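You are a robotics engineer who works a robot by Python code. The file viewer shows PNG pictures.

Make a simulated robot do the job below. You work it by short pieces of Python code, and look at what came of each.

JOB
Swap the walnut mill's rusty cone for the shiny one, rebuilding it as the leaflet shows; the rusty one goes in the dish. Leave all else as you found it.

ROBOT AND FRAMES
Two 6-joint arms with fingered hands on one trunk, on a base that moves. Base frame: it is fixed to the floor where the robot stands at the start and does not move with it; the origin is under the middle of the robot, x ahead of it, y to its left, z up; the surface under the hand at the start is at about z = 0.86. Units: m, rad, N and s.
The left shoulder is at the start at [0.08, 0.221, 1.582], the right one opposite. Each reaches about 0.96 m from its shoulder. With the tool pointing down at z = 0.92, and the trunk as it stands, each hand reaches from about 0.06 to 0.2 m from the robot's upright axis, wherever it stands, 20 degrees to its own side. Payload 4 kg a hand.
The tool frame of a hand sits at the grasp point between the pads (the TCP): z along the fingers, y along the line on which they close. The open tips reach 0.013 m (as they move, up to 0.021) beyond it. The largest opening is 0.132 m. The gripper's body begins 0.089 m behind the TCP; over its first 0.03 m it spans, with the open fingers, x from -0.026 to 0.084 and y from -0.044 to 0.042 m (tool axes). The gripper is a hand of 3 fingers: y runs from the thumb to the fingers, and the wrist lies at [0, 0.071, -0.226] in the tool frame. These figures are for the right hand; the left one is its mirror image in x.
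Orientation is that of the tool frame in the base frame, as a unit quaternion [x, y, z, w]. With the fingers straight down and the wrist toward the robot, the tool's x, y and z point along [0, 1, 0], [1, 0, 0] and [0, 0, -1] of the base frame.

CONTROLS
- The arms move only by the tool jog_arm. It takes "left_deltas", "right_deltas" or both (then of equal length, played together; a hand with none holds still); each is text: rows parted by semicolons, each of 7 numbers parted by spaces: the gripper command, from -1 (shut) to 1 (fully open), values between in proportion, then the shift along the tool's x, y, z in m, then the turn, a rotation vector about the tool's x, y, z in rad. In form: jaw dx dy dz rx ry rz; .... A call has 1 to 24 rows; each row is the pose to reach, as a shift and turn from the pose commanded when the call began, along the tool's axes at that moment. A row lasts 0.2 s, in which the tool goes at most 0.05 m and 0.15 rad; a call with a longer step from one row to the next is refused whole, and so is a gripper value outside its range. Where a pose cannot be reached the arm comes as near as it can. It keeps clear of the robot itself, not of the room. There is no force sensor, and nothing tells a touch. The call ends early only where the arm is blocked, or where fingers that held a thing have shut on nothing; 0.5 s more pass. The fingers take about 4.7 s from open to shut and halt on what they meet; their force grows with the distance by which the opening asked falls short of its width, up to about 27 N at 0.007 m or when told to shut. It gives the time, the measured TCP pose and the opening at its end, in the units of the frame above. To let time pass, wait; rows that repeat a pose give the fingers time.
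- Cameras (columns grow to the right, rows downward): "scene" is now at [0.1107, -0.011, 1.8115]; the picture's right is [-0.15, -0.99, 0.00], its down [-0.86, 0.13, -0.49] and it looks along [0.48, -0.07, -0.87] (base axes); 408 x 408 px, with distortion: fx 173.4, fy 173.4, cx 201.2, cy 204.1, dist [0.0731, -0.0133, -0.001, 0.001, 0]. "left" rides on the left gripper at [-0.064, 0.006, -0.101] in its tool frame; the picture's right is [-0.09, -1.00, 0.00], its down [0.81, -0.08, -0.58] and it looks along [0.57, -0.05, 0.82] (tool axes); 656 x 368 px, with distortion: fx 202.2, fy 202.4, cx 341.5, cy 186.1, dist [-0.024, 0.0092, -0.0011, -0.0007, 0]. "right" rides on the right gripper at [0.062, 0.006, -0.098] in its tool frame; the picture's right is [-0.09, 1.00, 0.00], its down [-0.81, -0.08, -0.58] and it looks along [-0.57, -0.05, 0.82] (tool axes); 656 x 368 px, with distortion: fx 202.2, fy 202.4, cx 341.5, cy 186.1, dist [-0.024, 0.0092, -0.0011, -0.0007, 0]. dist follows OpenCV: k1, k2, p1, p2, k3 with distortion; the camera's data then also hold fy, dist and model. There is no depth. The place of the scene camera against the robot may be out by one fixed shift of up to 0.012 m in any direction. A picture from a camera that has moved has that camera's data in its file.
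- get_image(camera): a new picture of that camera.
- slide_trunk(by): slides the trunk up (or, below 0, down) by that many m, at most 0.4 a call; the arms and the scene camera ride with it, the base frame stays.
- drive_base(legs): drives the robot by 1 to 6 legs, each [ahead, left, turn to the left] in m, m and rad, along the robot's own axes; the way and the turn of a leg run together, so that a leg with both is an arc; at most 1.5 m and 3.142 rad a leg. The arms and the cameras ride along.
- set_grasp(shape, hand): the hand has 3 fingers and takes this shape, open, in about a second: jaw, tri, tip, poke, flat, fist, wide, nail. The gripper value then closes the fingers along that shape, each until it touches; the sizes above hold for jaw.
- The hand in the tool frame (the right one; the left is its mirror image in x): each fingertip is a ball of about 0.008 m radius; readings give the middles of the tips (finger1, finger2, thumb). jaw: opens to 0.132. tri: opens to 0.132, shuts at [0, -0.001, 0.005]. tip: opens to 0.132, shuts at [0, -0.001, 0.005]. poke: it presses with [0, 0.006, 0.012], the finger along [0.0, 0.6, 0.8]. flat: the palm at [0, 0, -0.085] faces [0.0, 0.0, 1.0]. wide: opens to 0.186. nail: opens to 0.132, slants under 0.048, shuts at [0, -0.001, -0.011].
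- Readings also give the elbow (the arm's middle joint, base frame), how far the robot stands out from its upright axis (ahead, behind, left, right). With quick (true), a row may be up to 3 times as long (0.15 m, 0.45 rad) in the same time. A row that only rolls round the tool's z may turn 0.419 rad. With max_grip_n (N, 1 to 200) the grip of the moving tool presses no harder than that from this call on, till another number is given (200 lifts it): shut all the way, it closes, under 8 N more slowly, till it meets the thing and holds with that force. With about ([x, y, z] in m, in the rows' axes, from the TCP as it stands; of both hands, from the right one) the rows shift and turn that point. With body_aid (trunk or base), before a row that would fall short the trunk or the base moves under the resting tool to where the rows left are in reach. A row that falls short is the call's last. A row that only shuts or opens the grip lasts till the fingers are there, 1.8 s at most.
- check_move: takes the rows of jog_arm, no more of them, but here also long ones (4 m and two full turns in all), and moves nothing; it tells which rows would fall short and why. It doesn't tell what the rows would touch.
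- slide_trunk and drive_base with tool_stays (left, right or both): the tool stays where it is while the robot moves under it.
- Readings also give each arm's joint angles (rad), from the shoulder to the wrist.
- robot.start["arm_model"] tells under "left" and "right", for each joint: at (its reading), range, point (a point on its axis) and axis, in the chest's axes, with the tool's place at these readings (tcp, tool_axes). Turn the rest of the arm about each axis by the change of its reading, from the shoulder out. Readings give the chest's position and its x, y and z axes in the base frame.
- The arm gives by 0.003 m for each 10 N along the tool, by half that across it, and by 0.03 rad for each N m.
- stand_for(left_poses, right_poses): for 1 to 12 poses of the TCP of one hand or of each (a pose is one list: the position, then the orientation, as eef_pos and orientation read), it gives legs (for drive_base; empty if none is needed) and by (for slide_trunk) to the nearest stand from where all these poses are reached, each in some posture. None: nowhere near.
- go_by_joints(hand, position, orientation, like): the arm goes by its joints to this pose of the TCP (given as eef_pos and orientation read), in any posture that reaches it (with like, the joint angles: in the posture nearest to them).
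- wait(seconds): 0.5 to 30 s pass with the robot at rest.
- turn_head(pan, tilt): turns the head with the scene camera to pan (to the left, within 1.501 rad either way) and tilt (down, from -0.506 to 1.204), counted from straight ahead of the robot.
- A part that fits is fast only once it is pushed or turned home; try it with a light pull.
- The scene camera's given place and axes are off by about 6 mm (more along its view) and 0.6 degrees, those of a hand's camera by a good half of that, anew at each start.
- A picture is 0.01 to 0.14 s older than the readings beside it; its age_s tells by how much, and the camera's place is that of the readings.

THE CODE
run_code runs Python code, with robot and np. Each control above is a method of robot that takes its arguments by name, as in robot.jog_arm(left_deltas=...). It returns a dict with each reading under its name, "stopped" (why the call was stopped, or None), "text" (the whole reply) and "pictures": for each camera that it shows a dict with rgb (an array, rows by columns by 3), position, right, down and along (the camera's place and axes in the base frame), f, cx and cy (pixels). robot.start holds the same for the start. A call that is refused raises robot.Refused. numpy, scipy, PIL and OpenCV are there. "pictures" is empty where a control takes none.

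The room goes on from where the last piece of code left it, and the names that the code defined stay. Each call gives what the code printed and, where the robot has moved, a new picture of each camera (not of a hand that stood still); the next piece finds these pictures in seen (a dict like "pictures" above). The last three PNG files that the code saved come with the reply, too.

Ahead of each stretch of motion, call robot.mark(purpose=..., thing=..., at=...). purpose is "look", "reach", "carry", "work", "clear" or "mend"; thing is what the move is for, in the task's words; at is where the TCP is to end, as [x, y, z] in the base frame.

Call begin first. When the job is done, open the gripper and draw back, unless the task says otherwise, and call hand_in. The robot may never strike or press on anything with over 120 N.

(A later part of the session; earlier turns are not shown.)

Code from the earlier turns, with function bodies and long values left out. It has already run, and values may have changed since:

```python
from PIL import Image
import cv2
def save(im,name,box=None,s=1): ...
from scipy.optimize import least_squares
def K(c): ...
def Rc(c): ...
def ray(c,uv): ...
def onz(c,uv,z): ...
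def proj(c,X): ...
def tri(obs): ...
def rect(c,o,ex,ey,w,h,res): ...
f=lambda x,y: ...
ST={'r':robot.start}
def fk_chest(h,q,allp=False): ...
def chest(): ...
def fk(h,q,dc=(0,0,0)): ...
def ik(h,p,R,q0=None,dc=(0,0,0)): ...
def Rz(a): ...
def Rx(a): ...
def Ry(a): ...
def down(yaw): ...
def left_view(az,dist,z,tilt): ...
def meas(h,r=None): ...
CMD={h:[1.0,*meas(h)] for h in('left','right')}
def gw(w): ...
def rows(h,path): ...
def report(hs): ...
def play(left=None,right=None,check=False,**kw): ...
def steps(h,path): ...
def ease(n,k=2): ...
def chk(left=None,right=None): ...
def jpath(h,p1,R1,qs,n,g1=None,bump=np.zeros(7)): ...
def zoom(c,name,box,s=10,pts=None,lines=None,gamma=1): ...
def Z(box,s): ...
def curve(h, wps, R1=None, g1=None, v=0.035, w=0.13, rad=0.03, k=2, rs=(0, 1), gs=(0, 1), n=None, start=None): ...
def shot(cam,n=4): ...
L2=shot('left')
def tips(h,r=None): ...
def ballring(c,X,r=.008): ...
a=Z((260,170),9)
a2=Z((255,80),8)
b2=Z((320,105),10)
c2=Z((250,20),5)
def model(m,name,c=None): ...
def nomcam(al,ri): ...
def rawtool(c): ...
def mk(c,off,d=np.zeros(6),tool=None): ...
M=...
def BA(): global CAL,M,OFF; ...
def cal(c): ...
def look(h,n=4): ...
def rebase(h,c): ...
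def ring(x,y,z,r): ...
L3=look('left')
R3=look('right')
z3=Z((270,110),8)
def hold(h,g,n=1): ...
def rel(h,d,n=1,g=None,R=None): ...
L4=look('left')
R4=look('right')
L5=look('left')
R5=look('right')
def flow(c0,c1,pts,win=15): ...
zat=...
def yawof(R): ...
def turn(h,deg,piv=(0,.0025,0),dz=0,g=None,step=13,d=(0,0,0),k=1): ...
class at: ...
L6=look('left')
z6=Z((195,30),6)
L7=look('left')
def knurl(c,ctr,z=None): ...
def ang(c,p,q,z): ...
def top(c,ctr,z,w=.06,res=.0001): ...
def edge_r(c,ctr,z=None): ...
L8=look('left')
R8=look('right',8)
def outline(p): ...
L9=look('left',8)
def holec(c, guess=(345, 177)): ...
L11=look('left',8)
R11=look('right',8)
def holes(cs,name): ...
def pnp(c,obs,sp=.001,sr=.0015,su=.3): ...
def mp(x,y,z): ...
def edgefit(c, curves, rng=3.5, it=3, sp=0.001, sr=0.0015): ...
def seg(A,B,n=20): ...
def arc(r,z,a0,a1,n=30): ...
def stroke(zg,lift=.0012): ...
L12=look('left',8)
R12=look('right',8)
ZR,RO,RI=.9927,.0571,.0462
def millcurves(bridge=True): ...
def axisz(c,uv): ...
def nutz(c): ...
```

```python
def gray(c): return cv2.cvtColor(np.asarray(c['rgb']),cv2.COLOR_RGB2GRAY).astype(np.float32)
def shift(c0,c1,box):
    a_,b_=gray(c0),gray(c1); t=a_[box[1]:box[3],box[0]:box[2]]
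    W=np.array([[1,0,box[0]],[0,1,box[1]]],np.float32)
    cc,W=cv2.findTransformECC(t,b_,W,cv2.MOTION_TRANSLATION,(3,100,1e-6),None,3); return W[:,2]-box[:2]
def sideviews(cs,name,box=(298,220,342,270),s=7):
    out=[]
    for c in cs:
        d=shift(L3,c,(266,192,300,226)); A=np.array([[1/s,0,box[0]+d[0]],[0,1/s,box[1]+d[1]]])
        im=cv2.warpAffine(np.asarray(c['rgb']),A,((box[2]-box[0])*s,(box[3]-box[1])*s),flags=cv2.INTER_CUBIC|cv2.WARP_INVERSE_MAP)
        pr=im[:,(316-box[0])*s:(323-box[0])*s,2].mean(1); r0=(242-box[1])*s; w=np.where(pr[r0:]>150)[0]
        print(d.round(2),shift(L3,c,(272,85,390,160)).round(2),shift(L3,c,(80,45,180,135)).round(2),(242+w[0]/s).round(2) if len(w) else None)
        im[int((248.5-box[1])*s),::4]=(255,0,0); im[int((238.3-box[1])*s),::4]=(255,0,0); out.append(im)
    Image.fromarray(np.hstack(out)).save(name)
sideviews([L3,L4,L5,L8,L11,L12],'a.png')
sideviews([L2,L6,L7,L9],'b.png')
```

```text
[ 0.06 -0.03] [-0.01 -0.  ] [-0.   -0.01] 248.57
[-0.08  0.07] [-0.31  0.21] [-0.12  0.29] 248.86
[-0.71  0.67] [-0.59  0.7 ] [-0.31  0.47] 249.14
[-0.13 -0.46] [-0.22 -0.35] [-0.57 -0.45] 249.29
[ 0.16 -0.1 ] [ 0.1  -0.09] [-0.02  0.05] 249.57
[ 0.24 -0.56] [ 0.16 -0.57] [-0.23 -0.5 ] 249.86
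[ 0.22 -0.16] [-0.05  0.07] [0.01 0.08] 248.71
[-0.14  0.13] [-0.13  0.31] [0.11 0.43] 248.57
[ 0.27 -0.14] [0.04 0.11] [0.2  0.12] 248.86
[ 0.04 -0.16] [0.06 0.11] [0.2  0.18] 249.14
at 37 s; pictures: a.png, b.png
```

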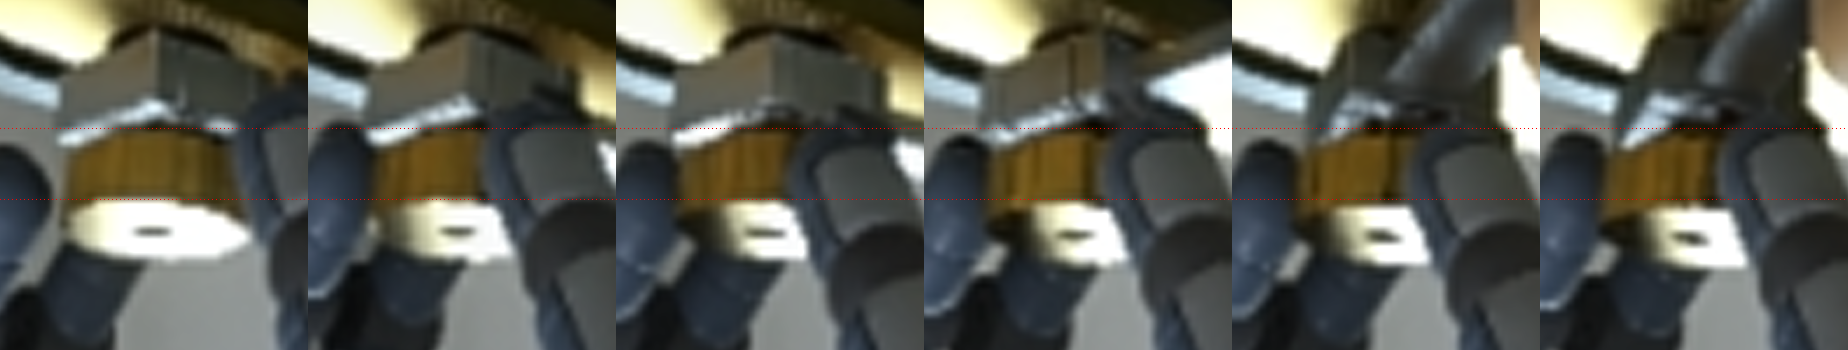

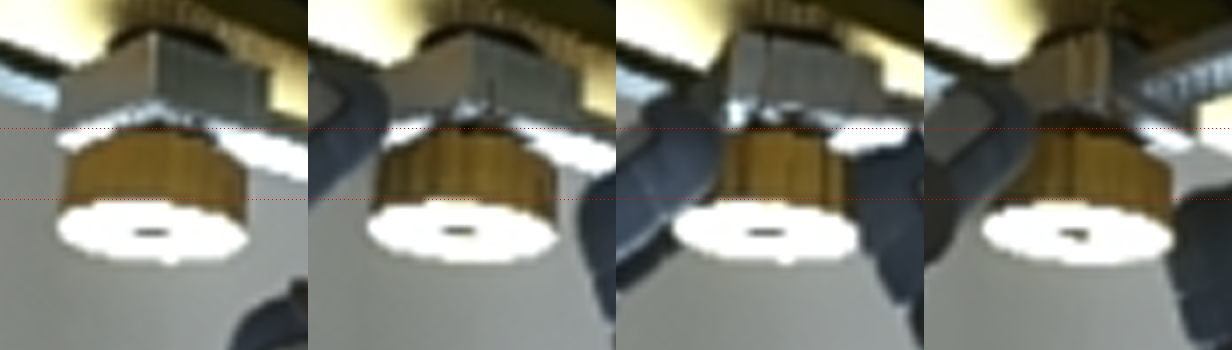

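```python
def nutrow(c):
    s=10;box=(316,240,323,275); d=shift(L3,c,(266,192,300,226)); A=np.array([[1/s,0,box[0]+d[0]],[0,1/s,box[1]+d[1]]])
    im=cv2.warpAffine(np.asarray(c['rgb']),A,(70,350),flags=cv2.INTER_CUBIC|cv2.WARP_INVERSE_MAP).astype(float).mean(1)
    br=np.where((im[:,0]-im[:,2]>45)&(im[:,2]<70))[0]; 
    if not len(br): return None
    w=np.where(im[br[0]:,2]>150)[0]
    return round((240+(br[0]+w[0])/s-248.75)*1.03,2) if len(w) else None
NS=3; HIST=[(3,L12,R12)]; print(nutrow(L4),nutrow(L12))
def strokes(n):
    global NS
    for i in range(n):
        h0=nutrow(HIST[-1][1])
        stroke(1.0358+h0/1000,.0022); NS+=1
        HIST.append((NS,look('left'),look('right'))); h1=nutrow(HIST[-1][1]); print(NS,'rise mm',h1,holec(HIST[-1][2]))
        if ST['r']['stopped'] or h1 is None or h1-h0>.9: break
    sideviews([L4]+[h[1] for h in HIST[-4:]],'a.png'); holes([R4]+[h[2] for h in HIST[-4:]],'b.png')
strokes(2)
```

```text
0.15 1.18
right t 42.7 pos [ 0.5344 -0.0155  1.0395] err mm [ 2.4 -0.1  0.3] rot err [ 0.0059 -0.0022  0.0059] w 0.0206 q [-0.461, 0.126, 0.0, 1.705, -0.173, -1.147, -2.876]
stopped None chest [0.0043, 0.0006, 1.5809] base [-0.0012, -0.002, -0.001]
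4 rise mm 1.49 [346.1762 177.5996]
right t 48.3 pos [ 0.5331 -0.0161  1.0389] err mm [ 1.1 -0.7 -0.6] rot err [ 0.0003 -0.0028  0.0059] w 0.0192 q [-0.464, 0.127, 0.0, 1.705, -0.176, -1.15, -2.876]
stopped None chest [0.004, -0.001, 1.5818] base [-0.0012, -0.002, -0.001]
5 rise mm 0.77 [345.4791 177.4249]
[-0.08  0.07] [-0.31  0.21] [-0.12  0.29] 248.86
[ 0.24 -0.56] [ 0.16 -0.57] [-0.23 -0.5 ] 249.86
[ 0.04 -0.07] [-0.02 -0.1 ] [-0.1   0.09] 250.29
[0.74 0.65] [-0.22 -0.37] [-0.57 -0.38] 249.43
at 48 s; pictures: scene, a.png, b.png
```

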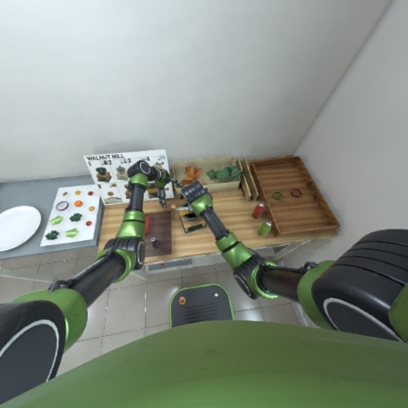

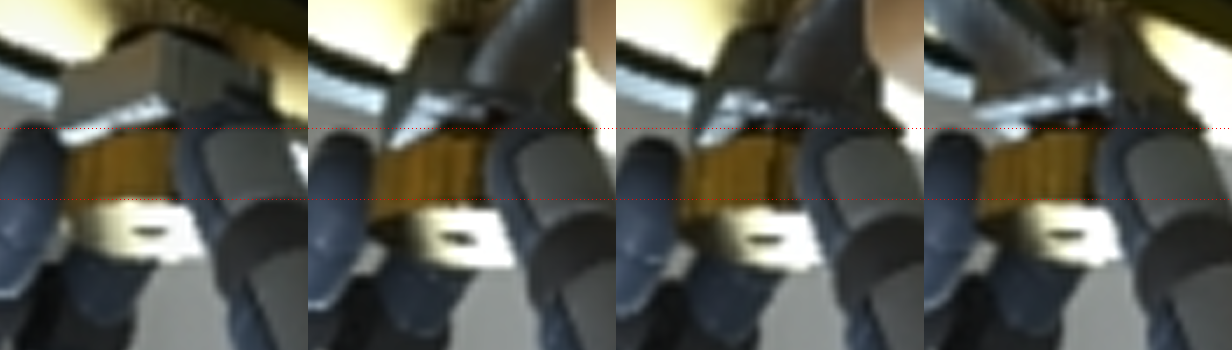

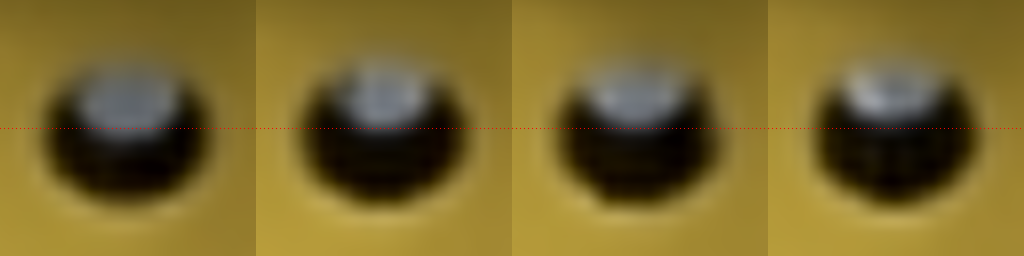

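```python
def nutrow(c):
    s=10;box=(316,240,323,275); d=shift(L3,c,(285,85,375,140)); A=np.array([[1/s,0,box[0]+d[0]],[0,1/s,box[1]+d[1]]])
    im=cv2.warpAffine(np.asarray(c['rgb']),A,(70,350),flags=cv2.INTER_CUBIC|cv2.WARP_INVERSE_MAP).astype(float).mean(1)
    br=np.where((im[:,0]-im[:,2]>45)&(im[:,2]<70))[0]; 
    if not len(br): return None
    w=np.where(im[br[0]:,2]>150)[0]
    return round((240+(br[0]+w[0])/s-248.7)*1.03,2) if len(w) else None
print([nutrow(c) for c in [L2,L3,L4,L6,L7,L8,L11]+[h[1] for h in HIST]])
print([h[2]['st']['right_fingertips'] for h in HIST])
zoom(HIST[-1][1],'a.png',(200,130,420,320),6); zoom(HIST[-1][2],'b.png',(250,100,430,290),6)
```

```text
[np.float64(-0.31), np.float64(-0.21), np.float64(0.1), np.float64(-0.21), np.float64(-0.21), np.float64(0.52), np.float64(0.82), np.float64(1.24), np.float64(1.65), np.float64(1.65)]
[[[0.0115, 0.0175, 0.0055], [-0.0121, 0.018, 0.0053], [-0.0005, -0.0191, 0.0033]], [[0.0121, 0.0196, 0.0051], [-0.0121, 0.018, 0.0053], [0.0007, -0.0186, 0.0037]], [[0.0123, 0.018, 0.0062], [-0.0122, 0.0174, 0.0063], [0.0007, -0.0186, 0.0037]]]
at 48 s; pictures: a.png, b.png
```

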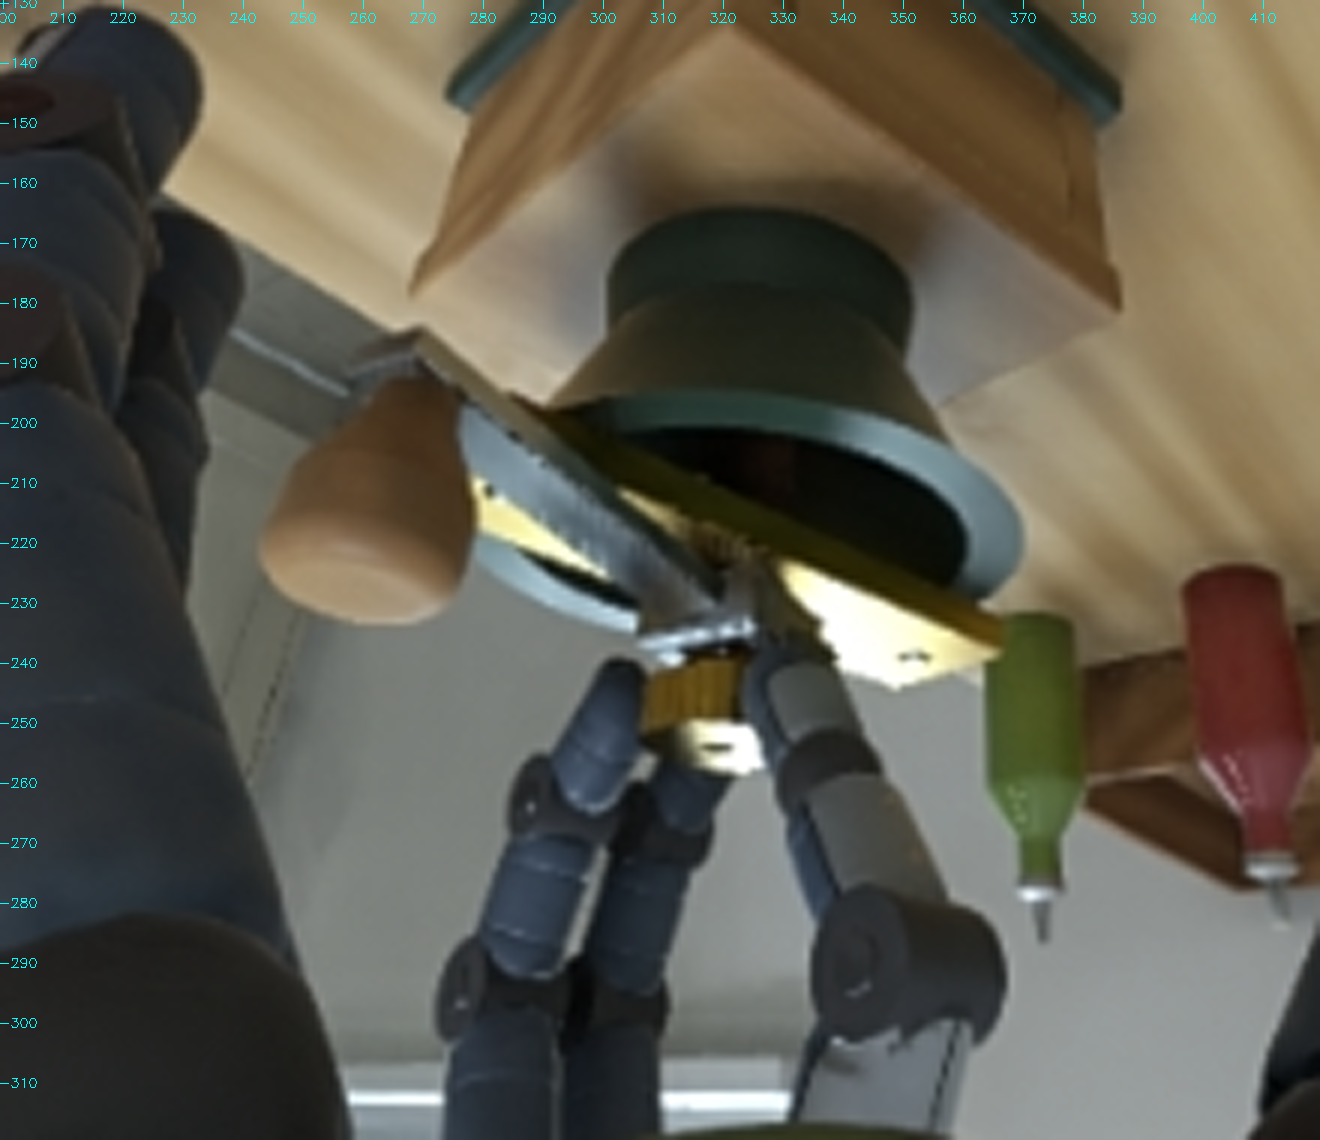

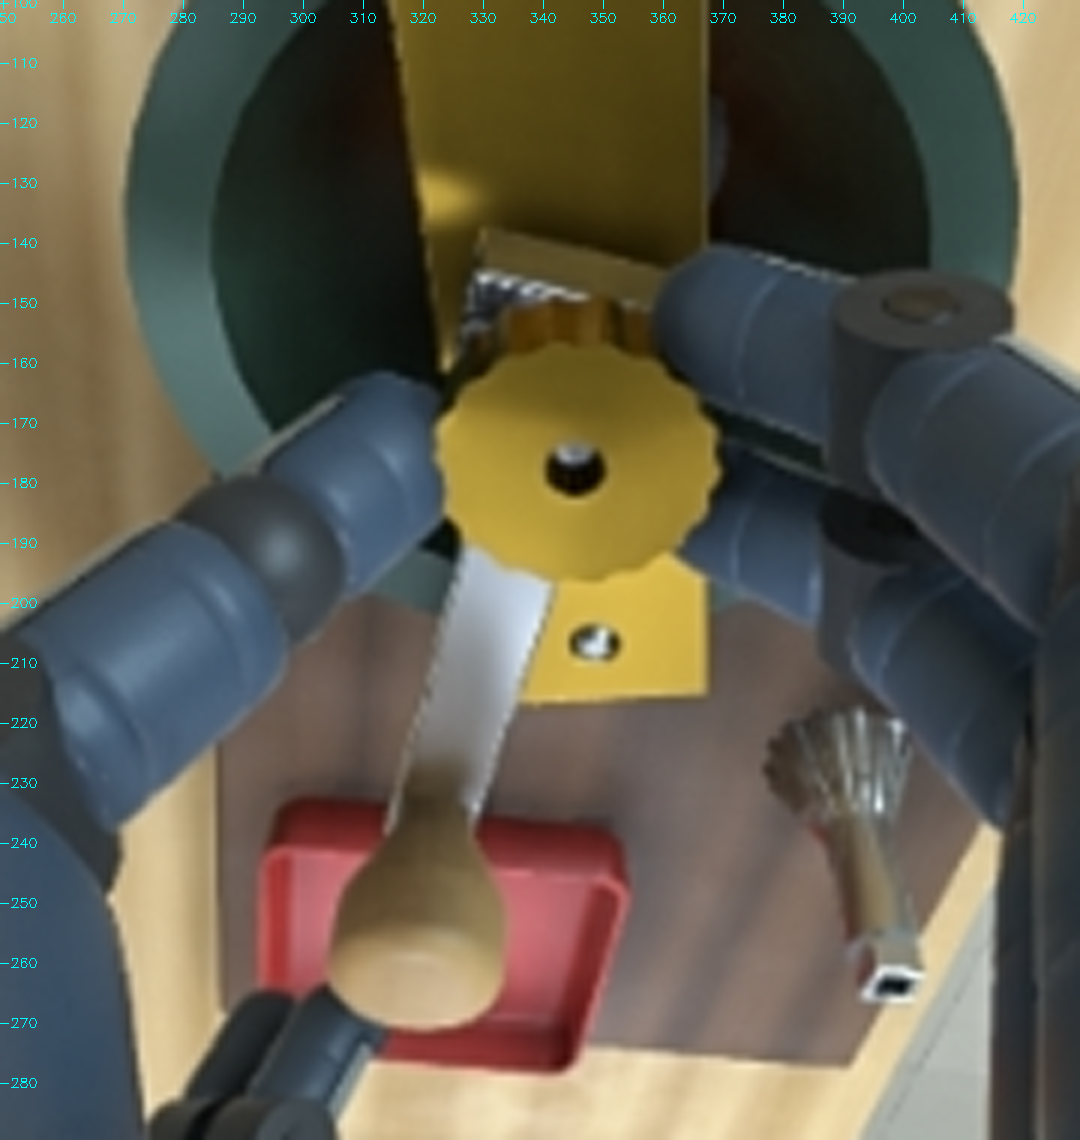

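```python
def sideviews(cs,name,box=(298,220,342,275),s=7):
    out=[]
    for c in cs:
        d=shift(L3,c,(285,85,375,140)); A=np.array([[1/s,0,box[0]+d[0]],[0,1/s,box[1]+d[1]]])
        im=cv2.warpAffine(np.asarray(c['rgb']),A,((box[2]-box[0])*s,(box[3]-box[1])*s),flags=cv2.INTER_CUBIC|cv2.WARP_INVERSE_MAP)
        im[int((248.5-box[1])*s),::4]=(255,0,0); im[int((238.3-box[1])*s),::4]=(255,0,0); out.append(im)
    Image.fromarray(np.hstack(out)).save(name)
strokes(3)
```

```text
right t 54.0 pos [ 0.5336 -0.0158  1.0389] err mm [ 1.6 -0.4 -0.8] rot err [ 0.0044 -0.001   0.0059] w 0.0225 q [-0.463, 0.127, 0.0, 1.703, -0.171, -1.148, -2.88]
stopped None chest [0.0038, -0.0009, 1.5818] base [-0.0012, -0.002, -0.001]
6 rise mm 1.96 [346.236 177.452]
right t 59.7 pos [ 0.5342 -0.0153  1.039 ] err mm [ 2.2  0.1 -1. ] rot err [ 0.0018 -0.0041  0.0059] w 0.0226 q [-0.463, 0.127, 0.0, 1.705, -0.176, -1.147, -2.876]
stopped None chest [0.0041, -0.001, 1.5819] base [-0.0012, -0.002, -0.001]
7 rise mm 1.96 [346.7066 178.144 ]
right t 65.4 pos [ 0.5339 -0.0146  1.0411] err mm [1.9 0.8 1.1] rot err [ 0.0059 -0.0022  0.0059] w 0.0219 q [-0.461, 0.127, 0.0, 1.705, -0.171, -1.147, -2.88]
stopped None chest [0.0039, -0.0002, 1.5825] base [-0.0012, -0.002, -0.001]
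8 rise mm 2.16 [345.7987 177.6182]
at 65 s; pictures: scene, a.png, b.png
```

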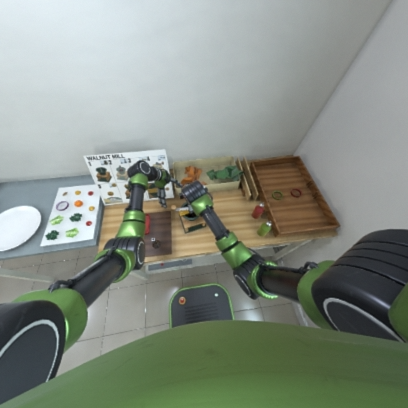

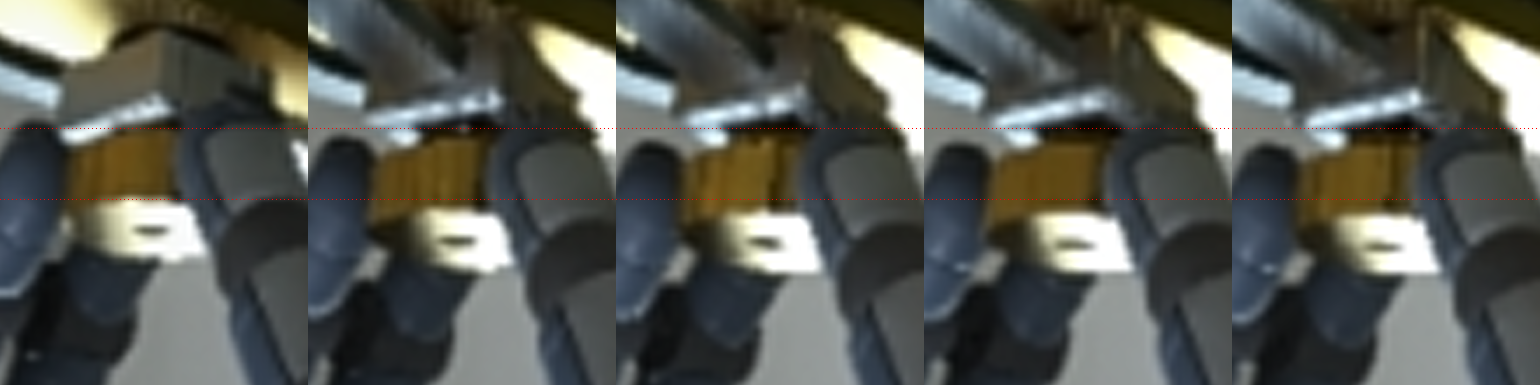

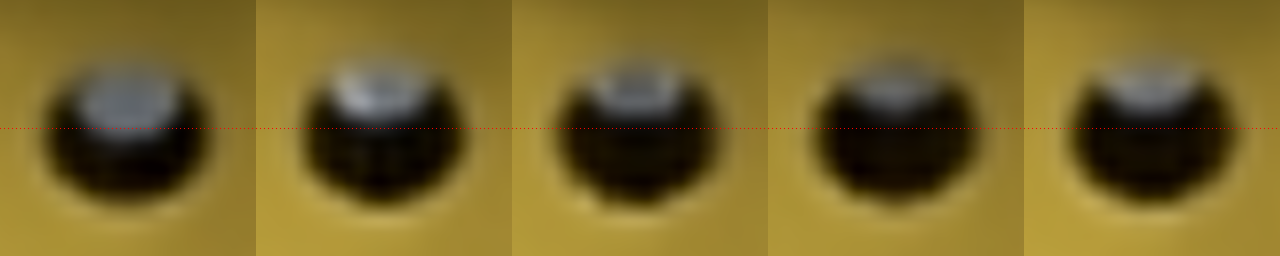

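```python
def stroke(zg,lift=.0012,y0=97,y1=194,peek=False):
    B=hold('right',gw(.038))
    with at('right',B[-1]): B+=turn('right',y0-yawof(CMD['right'][2]),step=22,dz=zg-CMD['right'][1][2])
    if peek:
        chk(right=B); play(right=B); print('open',nutrow(look('left'))); B=hold('right',-1)
    else:
        with at('right',B[-1]): B+=hold('right',-1)
    with at('right',B[-1]): B+=turn('right',y1-y0,step=20,dz=lift)
    if peek: chk(right=B)
    play(right=B,max_grip_n=14)
stroke(1.038,.0022,peek=True); NS+=1
HIST.append((NS,look('left'),look('right'))); print(NS,nutrow(HIST[-1][1]))
```

```text
right 7 [0.001 0.332] every row is in reach
right fingertips at the last pose, as now bent (base frame): [[0.518, -0.001, 1.033], [0.542, 0.001, 1.034], [0.535, -0.037, 1.036]]
right t 68.2 pos [ 0.5322 -0.0164  1.0395] err mm [2.3 2.  1.5] rot err [ 0.0004 -0.006   0.0039] w 0.0382 q [-0.559, 0.375, 0.0, 1.365, -0.689, -1.972, -1.335]
stopped None chest [0.0055, 0.0009, 1.5816] base [-0.0012, -0.002, -0.001]
open 1.96
right 7 [0.001 0.339] every row is in reach
right fingertips at the last pose, as now bent (base frame): [[0.511, -0.033, 1.036], [0.505, -0.01, 1.036], [0.561, -0.008, 1.038]]
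right t 71.4 pos [ 0.5333 -0.0155  1.0411] err mm [ 1.3 -0.2  0.9] rot err [ 0.0047 -0.0037  0.0095] w 0.0212 q [-0.456, 0.126, 0.0, 1.71, -0.141, -1.145, -2.925]
stopped None chest [0.0044, -0.0003, 1.581] base [-0.0012, -0.002, -0.001]
9 2.78
at 71 s; pictures: scene
```

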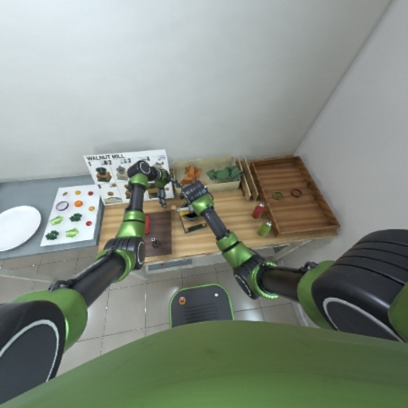

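```python
def strokes(n):
    global NS
    for i in range(n):
        h0=2.35+.27*(NS-9)
        stroke(1.0358+h0/1000,.0025); NS+=1
        HIST.append((NS,look('left'),look('right'))); h1=nutrow(HIST[-1][1]); print(NS,'rise mm',h1,'expected',round(h0+.27,2),holec(HIST[-1][2]))
        if ST['r']['stopped'] or h1 is None or abs(h1-h0-.4)>.85: break
    sideviews([L4]+[h[1] for h in HIST[-4:]],'a.png'); holes([R4]+[h[2] for h in HIST[-4:]],'b.png')
strokes(4)
```

```text
right t 76.8 pos [ 0.5341 -0.0146  1.039 ] err mm [ 2.1  0.7 -1.7] rot err [ 0.0003 -0.0028  0.0066] w 0.022 q [-0.457, 0.126, 0.0, 1.709, -0.143, -1.145, -2.925]
stopped None chest [0.0043, 0.0002, 1.581] base [-0.0012, -0.002, -0.001]
10 rise mm 2.88 expected 2.62 [345.4782 178.1123]
right t 82.4 pos [ 0.5332 -0.0149  1.0414] err mm [1.2 0.4 0.5] rot err [ 0.0063 -0.0049  0.0066] w 0.0218 q [-0.456, 0.126, 0.0, 1.709, -0.141, -1.141, -2.922]
stopped None chest [0.0043, -0.0006, 1.5813] base [-0.0012, -0.002, -0.001]
11 rise mm 3.19 expected 2.89 [346.1564 177.9201]
right t 87.9 pos [ 0.534  -0.0152  1.0427] err mm [2.  0.1 1.5] rot err [ 0.0035 -0.0053  0.0038] w 0.0212 q [-0.459, 0.129, 0.0, 1.712, -0.147, -1.15, -2.92]
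stopped None chest [0.0045, -0.0003, 1.5813] base [-0.0012, -0.002, -0.001]
12 rise mm 7.0 expected 3.16 [347.848  179.6267]
at 88 s; pictures: scene, a.png, b.png
```

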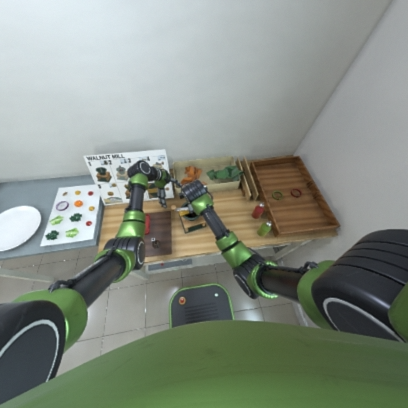

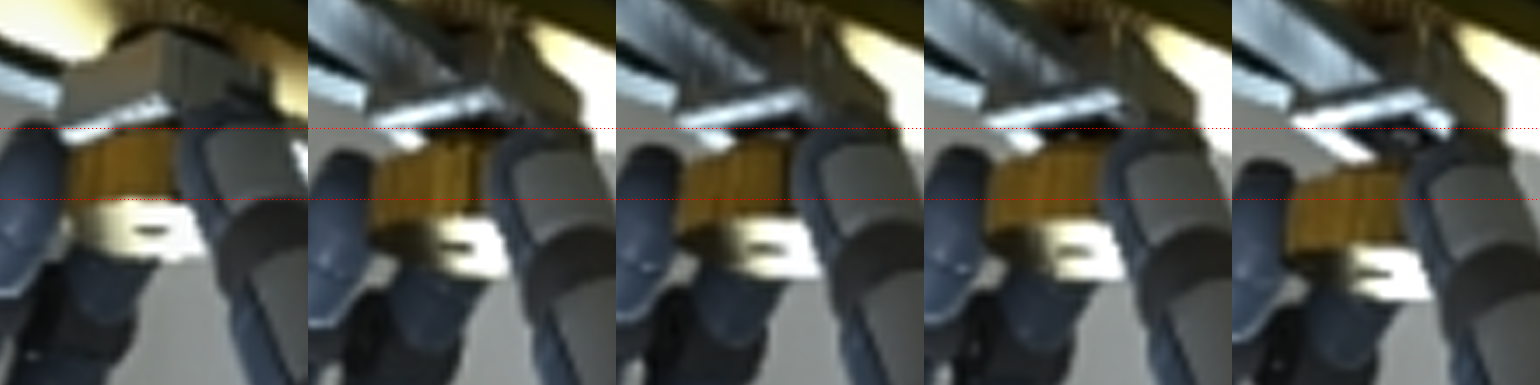

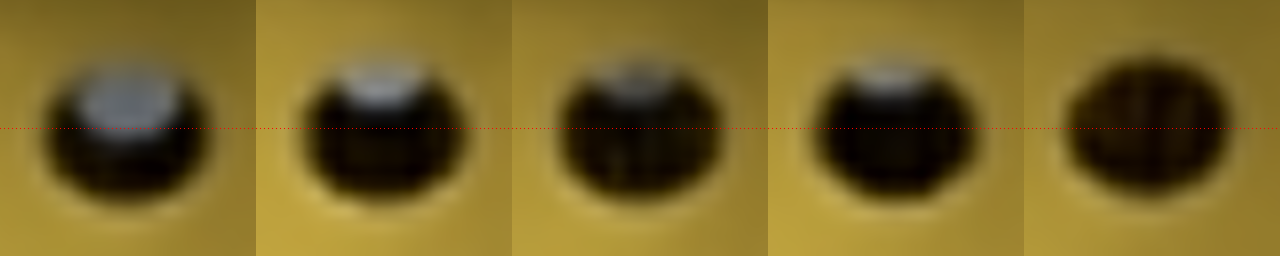

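```python
def e(x):
    return np.r_[proj(CAL['L1'],mp(x[0],x[0],x[1]))-a2(573,73),proj(CAL['R1'],mp(-x[0],-x[0],x[1]))-b2(680,120),proj(CAL['R1'],mp(x[0],-x[0],x[1]))-b2(119,505),proj(CAL['L1'],mp(x[0],-x[0],x[1]))-a2(1058,510),proj(CAL['L1'],mp(-x[0],x[0],x[1]))-a2(163,500)]
s=least_squares(e,[.063,.86]);print(s.x,s.fun)
zoom(HIST[-1][1],'a.png',(270,200,380,300),10); zoom(HIST[-1][2],'b.png',(270,110,410,240),8)
print(ST['r']['right_fingertips'])
```

```text
[0.0634 0.8564] [ 0.1735 -0.1545 -0.0192  0.0416 -0.2333 -0.0362  0.0847  0.2362  0.4237
  0.0611]
[[0.0125, 0.0186, 0.0051], [-0.0115, 0.0195, 0.005], [0.0004, -0.018, 0.0033]]
at 88 s; pictures: a.png, b.png
```

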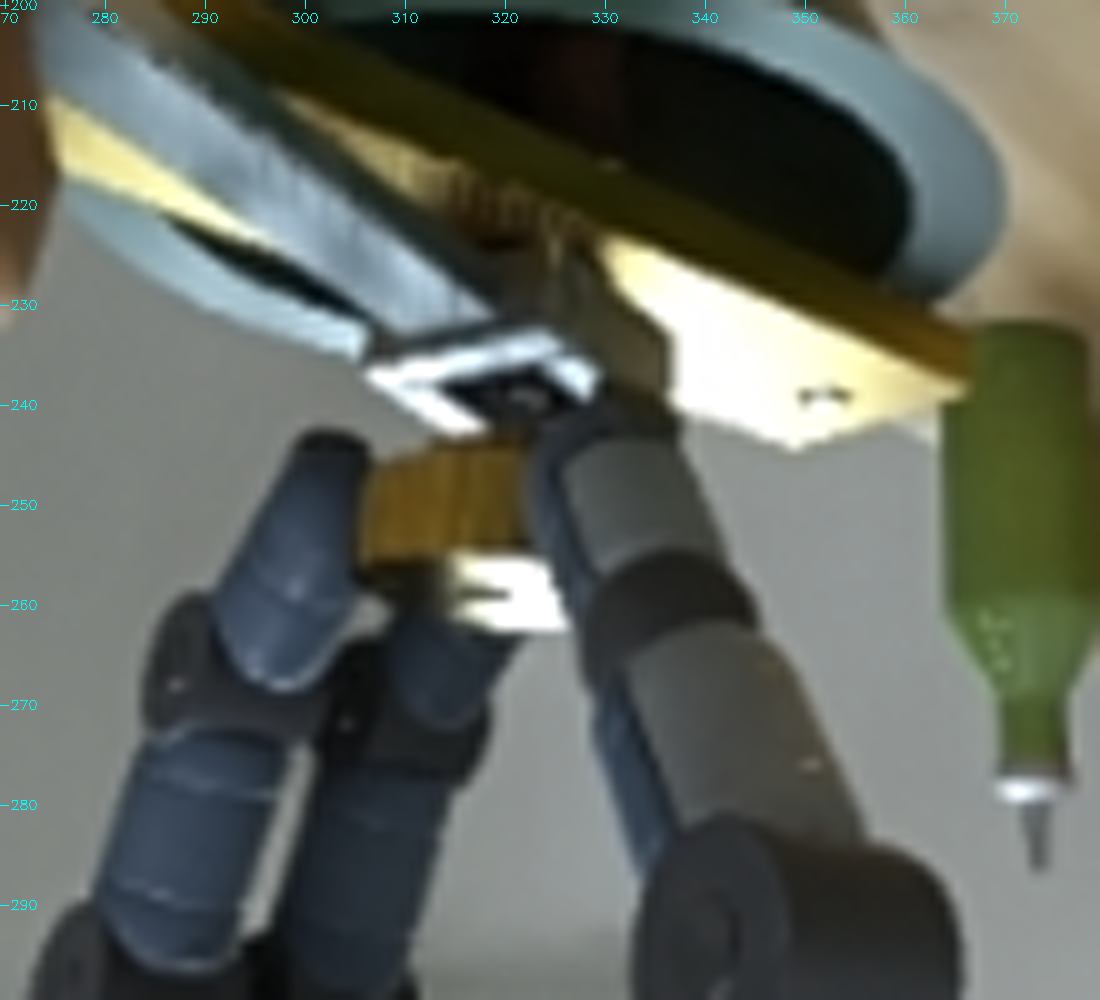

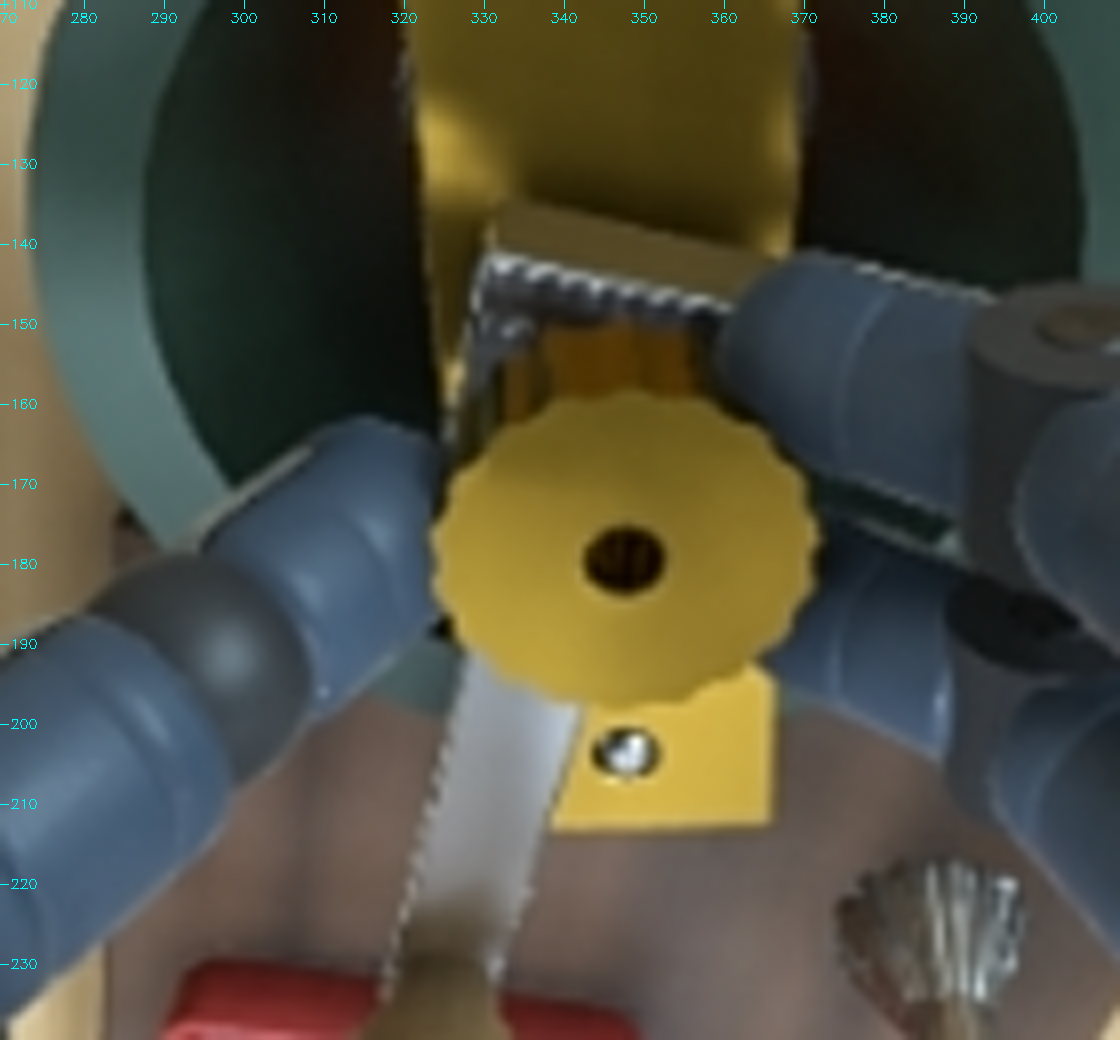

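```python
ZT=.8564; NUT_CMD=list(CMD['right']); NUTP=np.array([.42,-.145,ZT+.0235])
p=CMD['right'][1]
B=rel('right',[0,0,.008],2)
with at('right',B[-1]): B+=curve('right',[p+[0,0,.03],[.42,-.145,1.04],NUTP+[0,0,.008]],down(168),v=.04,rad=.07,rs=(.1,.7))
with at('right',B[-1]): B+=rel('right',[0,0,-.008],2)
chk(right=B)
for g,p_,R in B: print(p_.round(3))
```

```text
right 14 [0.04  0.095] every row is in reach
right fingertips at the last pose, as now bent (base frame): [[0.402, -0.152, 0.875], [0.407, -0.129, 0.875], [0.441, -0.148, 0.877]]
[ 0.532 -0.015  1.045]
[ 0.532 -0.015  1.049]
[ 0.531 -0.016  1.062]
[ 0.515 -0.035  1.065]
[ 0.489 -0.065  1.059]
[ 0.463 -0.095  1.052]
[ 0.44  -0.122  1.037]
[ 0.424 -0.14   1.006]
[ 0.42  -0.145  0.967]
[ 0.42  -0.145  0.928]
[ 0.42  -0.145  0.901]
[ 0.42  -0.145  0.888]
[ 0.42  -0.145  0.884]
[ 0.42  -0.145  0.88 ]
at 88 s; pictures: scene
```

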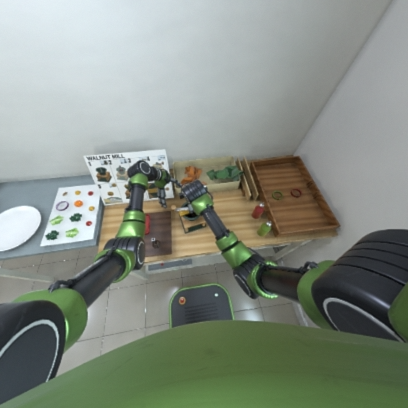

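```python
robot.mark(purpose='carry',thing="the mill's knurled nut",at=NUTP.tolist())
play(right=B)
L20=look('left',8);R20=look('right');print(R20['tool'][0],holec(R20))
zoom(L20,'a.png',(230,170,380,290),8); zoom(R20,'b.png',(270,110,410,240),8)
```

```text
right t 91.2 pos [ 0.4248 -0.145   0.8806] err mm [4.8 0.  0.7] rot err [ 0.0022 -0.0059  0.0041] w 0.0215 q [-0.323, -0.213, 0.0, 1.599, -0.468, -0.808, -2.386]
stopped None chest [0.0038, -0.0002, 1.5813] base [-0.0012, -0.002, -0.001]
[ 0.4247 -0.1447  0.8802] [347.3588 179.4558]
at 91 s; pictures: scene, right, a.png, b.png
```

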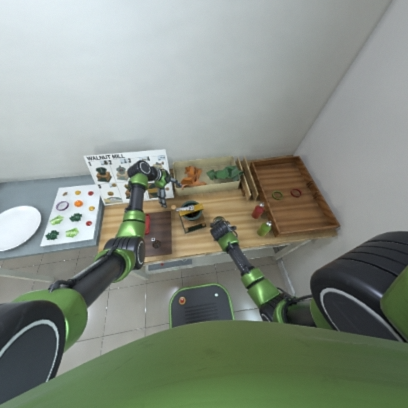

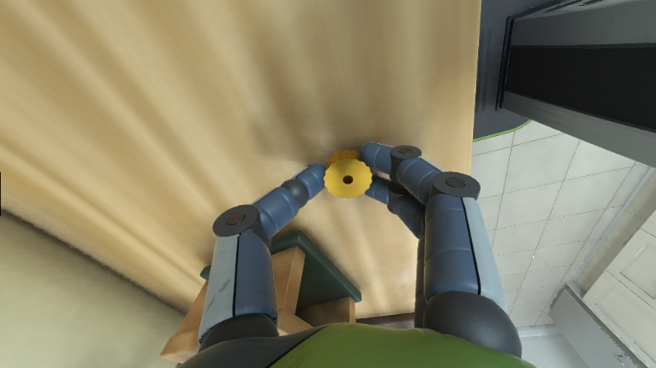

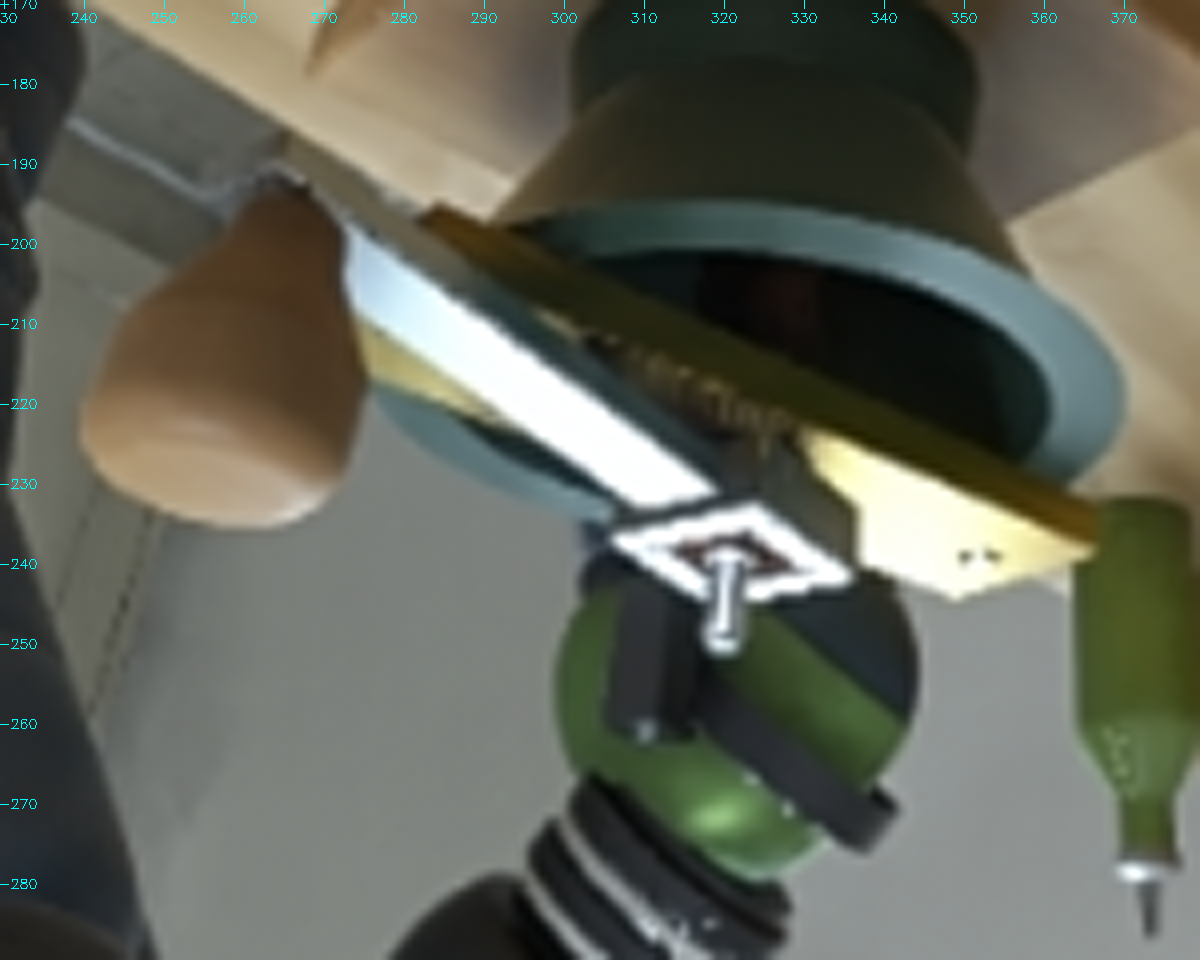

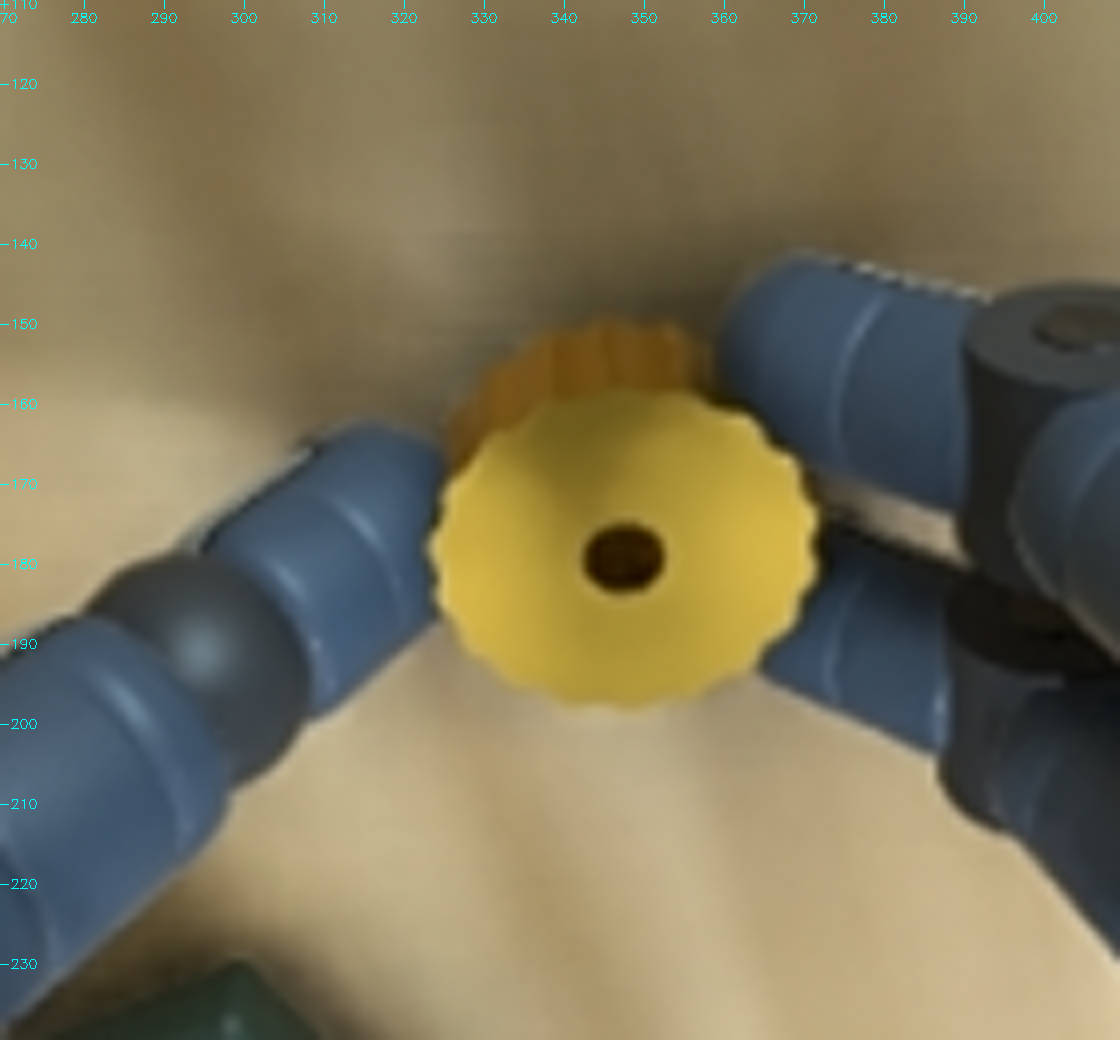

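```python
B=rel('right',[0,0,-.002],1)
with at('right',B[-1]): B+=hold('right',gw(.042))
play(right=B)
R21=look('right');NUT_PUT=list(CMD['right']);print(R21['tool'][0],holec(R21,(345,172)),onz(R21,holec(R21,(345,172)),ZT+.0117))
zoom(R21,'b.png',(270,110,410,240),8)
def leftcurves(): return [arc(RO,ZR,-40,50),arc(RI,ZR,-30,50),seg(model(M,'bxLF'),model(M,'bxRF')),seg(model(M,'bxLF'),model(M,'bxLN')),seg(mp(.0634,.06,ZT),mp(.0634,-.06,ZT)),seg(mp(.06,.0634,ZT),mp(-.06,.0634,ZT))]
c=edgefit(L20,leftcurves());print(c['res'],c['tool'][0],CAL['L3']['tool'][0])
z20=Z((230,170),8)
print('tip',axisz(c,z20(722,645)),'hub ctr',axisz(c,z20(733,559)))
for z in(1.016,1.017):
    Q=onz(c,[z20(612,541),z20(757,503),z20(855,577)],z);print(Q,[(np.linalg.norm(d).round(4),(np.degrees(np.arctan2(d[1],d[0]))%90).round(1)) for d in np.diff(Q,axis=0)])
for z in (1.037,1.039,1.041): d=onz(c,z20(218,465),z)-mp(0,0,z);print(np.linalg.norm(d),np.degrees(np.arctan2(d[1],d[0])))
c=edgefit(HIST[-1][2],millcurves(False));print(ang(c,z3(485,258),z3(735,305),1.0165),ang(c,z3(468,660),z3(405,930),1.014),onz(c,z3(485,258),1.0165)-mp(0,0,0))
```

```text
right t 92.5 pos [ 0.424  -0.1445  0.8781] err mm [4.  0.5 0.2] rot err [ 0.0022 -0.0059  0.0041] w 0.0416 q [-0.323, -0.213, 0.0, 1.592, -0.471, -0.803, -2.382]
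stopped None chest [0.0031, -0.0003, 1.5824] base [-0.0012, -0.002, -0.001]
[ 0.4243 -0.1443  0.8781] [346.0555 173.2316] [ 0.4221 -0.1442  0.8681]
(135, 0.19) [0.6218 0.0744 1.0277] [0.6225 0.0756 1.0274]
tip [ 0.5313 -0.0168  1.0289] hub ctr [ 0.5316 -0.0171  1.0165]
[[ 0.52   -0.0042  1.016 ]
 [ 0.5468 -0.0036  1.016 ]
 [ 0.5419 -0.0326  1.016 ]] [(np.float64(0.0268), np.float64(1.3)), (np.float64(0.0294), np.float64(80.5))]
[[ 0.5219 -0.0023  1.017 ]
 [ 0.5484 -0.0017  1.017 ]
 [ 0.5436 -0.0304  1.017 ]] [(np.float64(0.0265), np.float64(1.3)), (np.float64(0.029), np.float64(80.5))]
0.08634722471225968 84.58710508564866
0.08949412185067619 81.87419428007024
0.09282780596681797 79.35080688930825
-2.49189012571418 -93.9061627805044 [ 0.0129 -0.0129  1.0165]
at 93 s; pictures: scene, right, b.png
```

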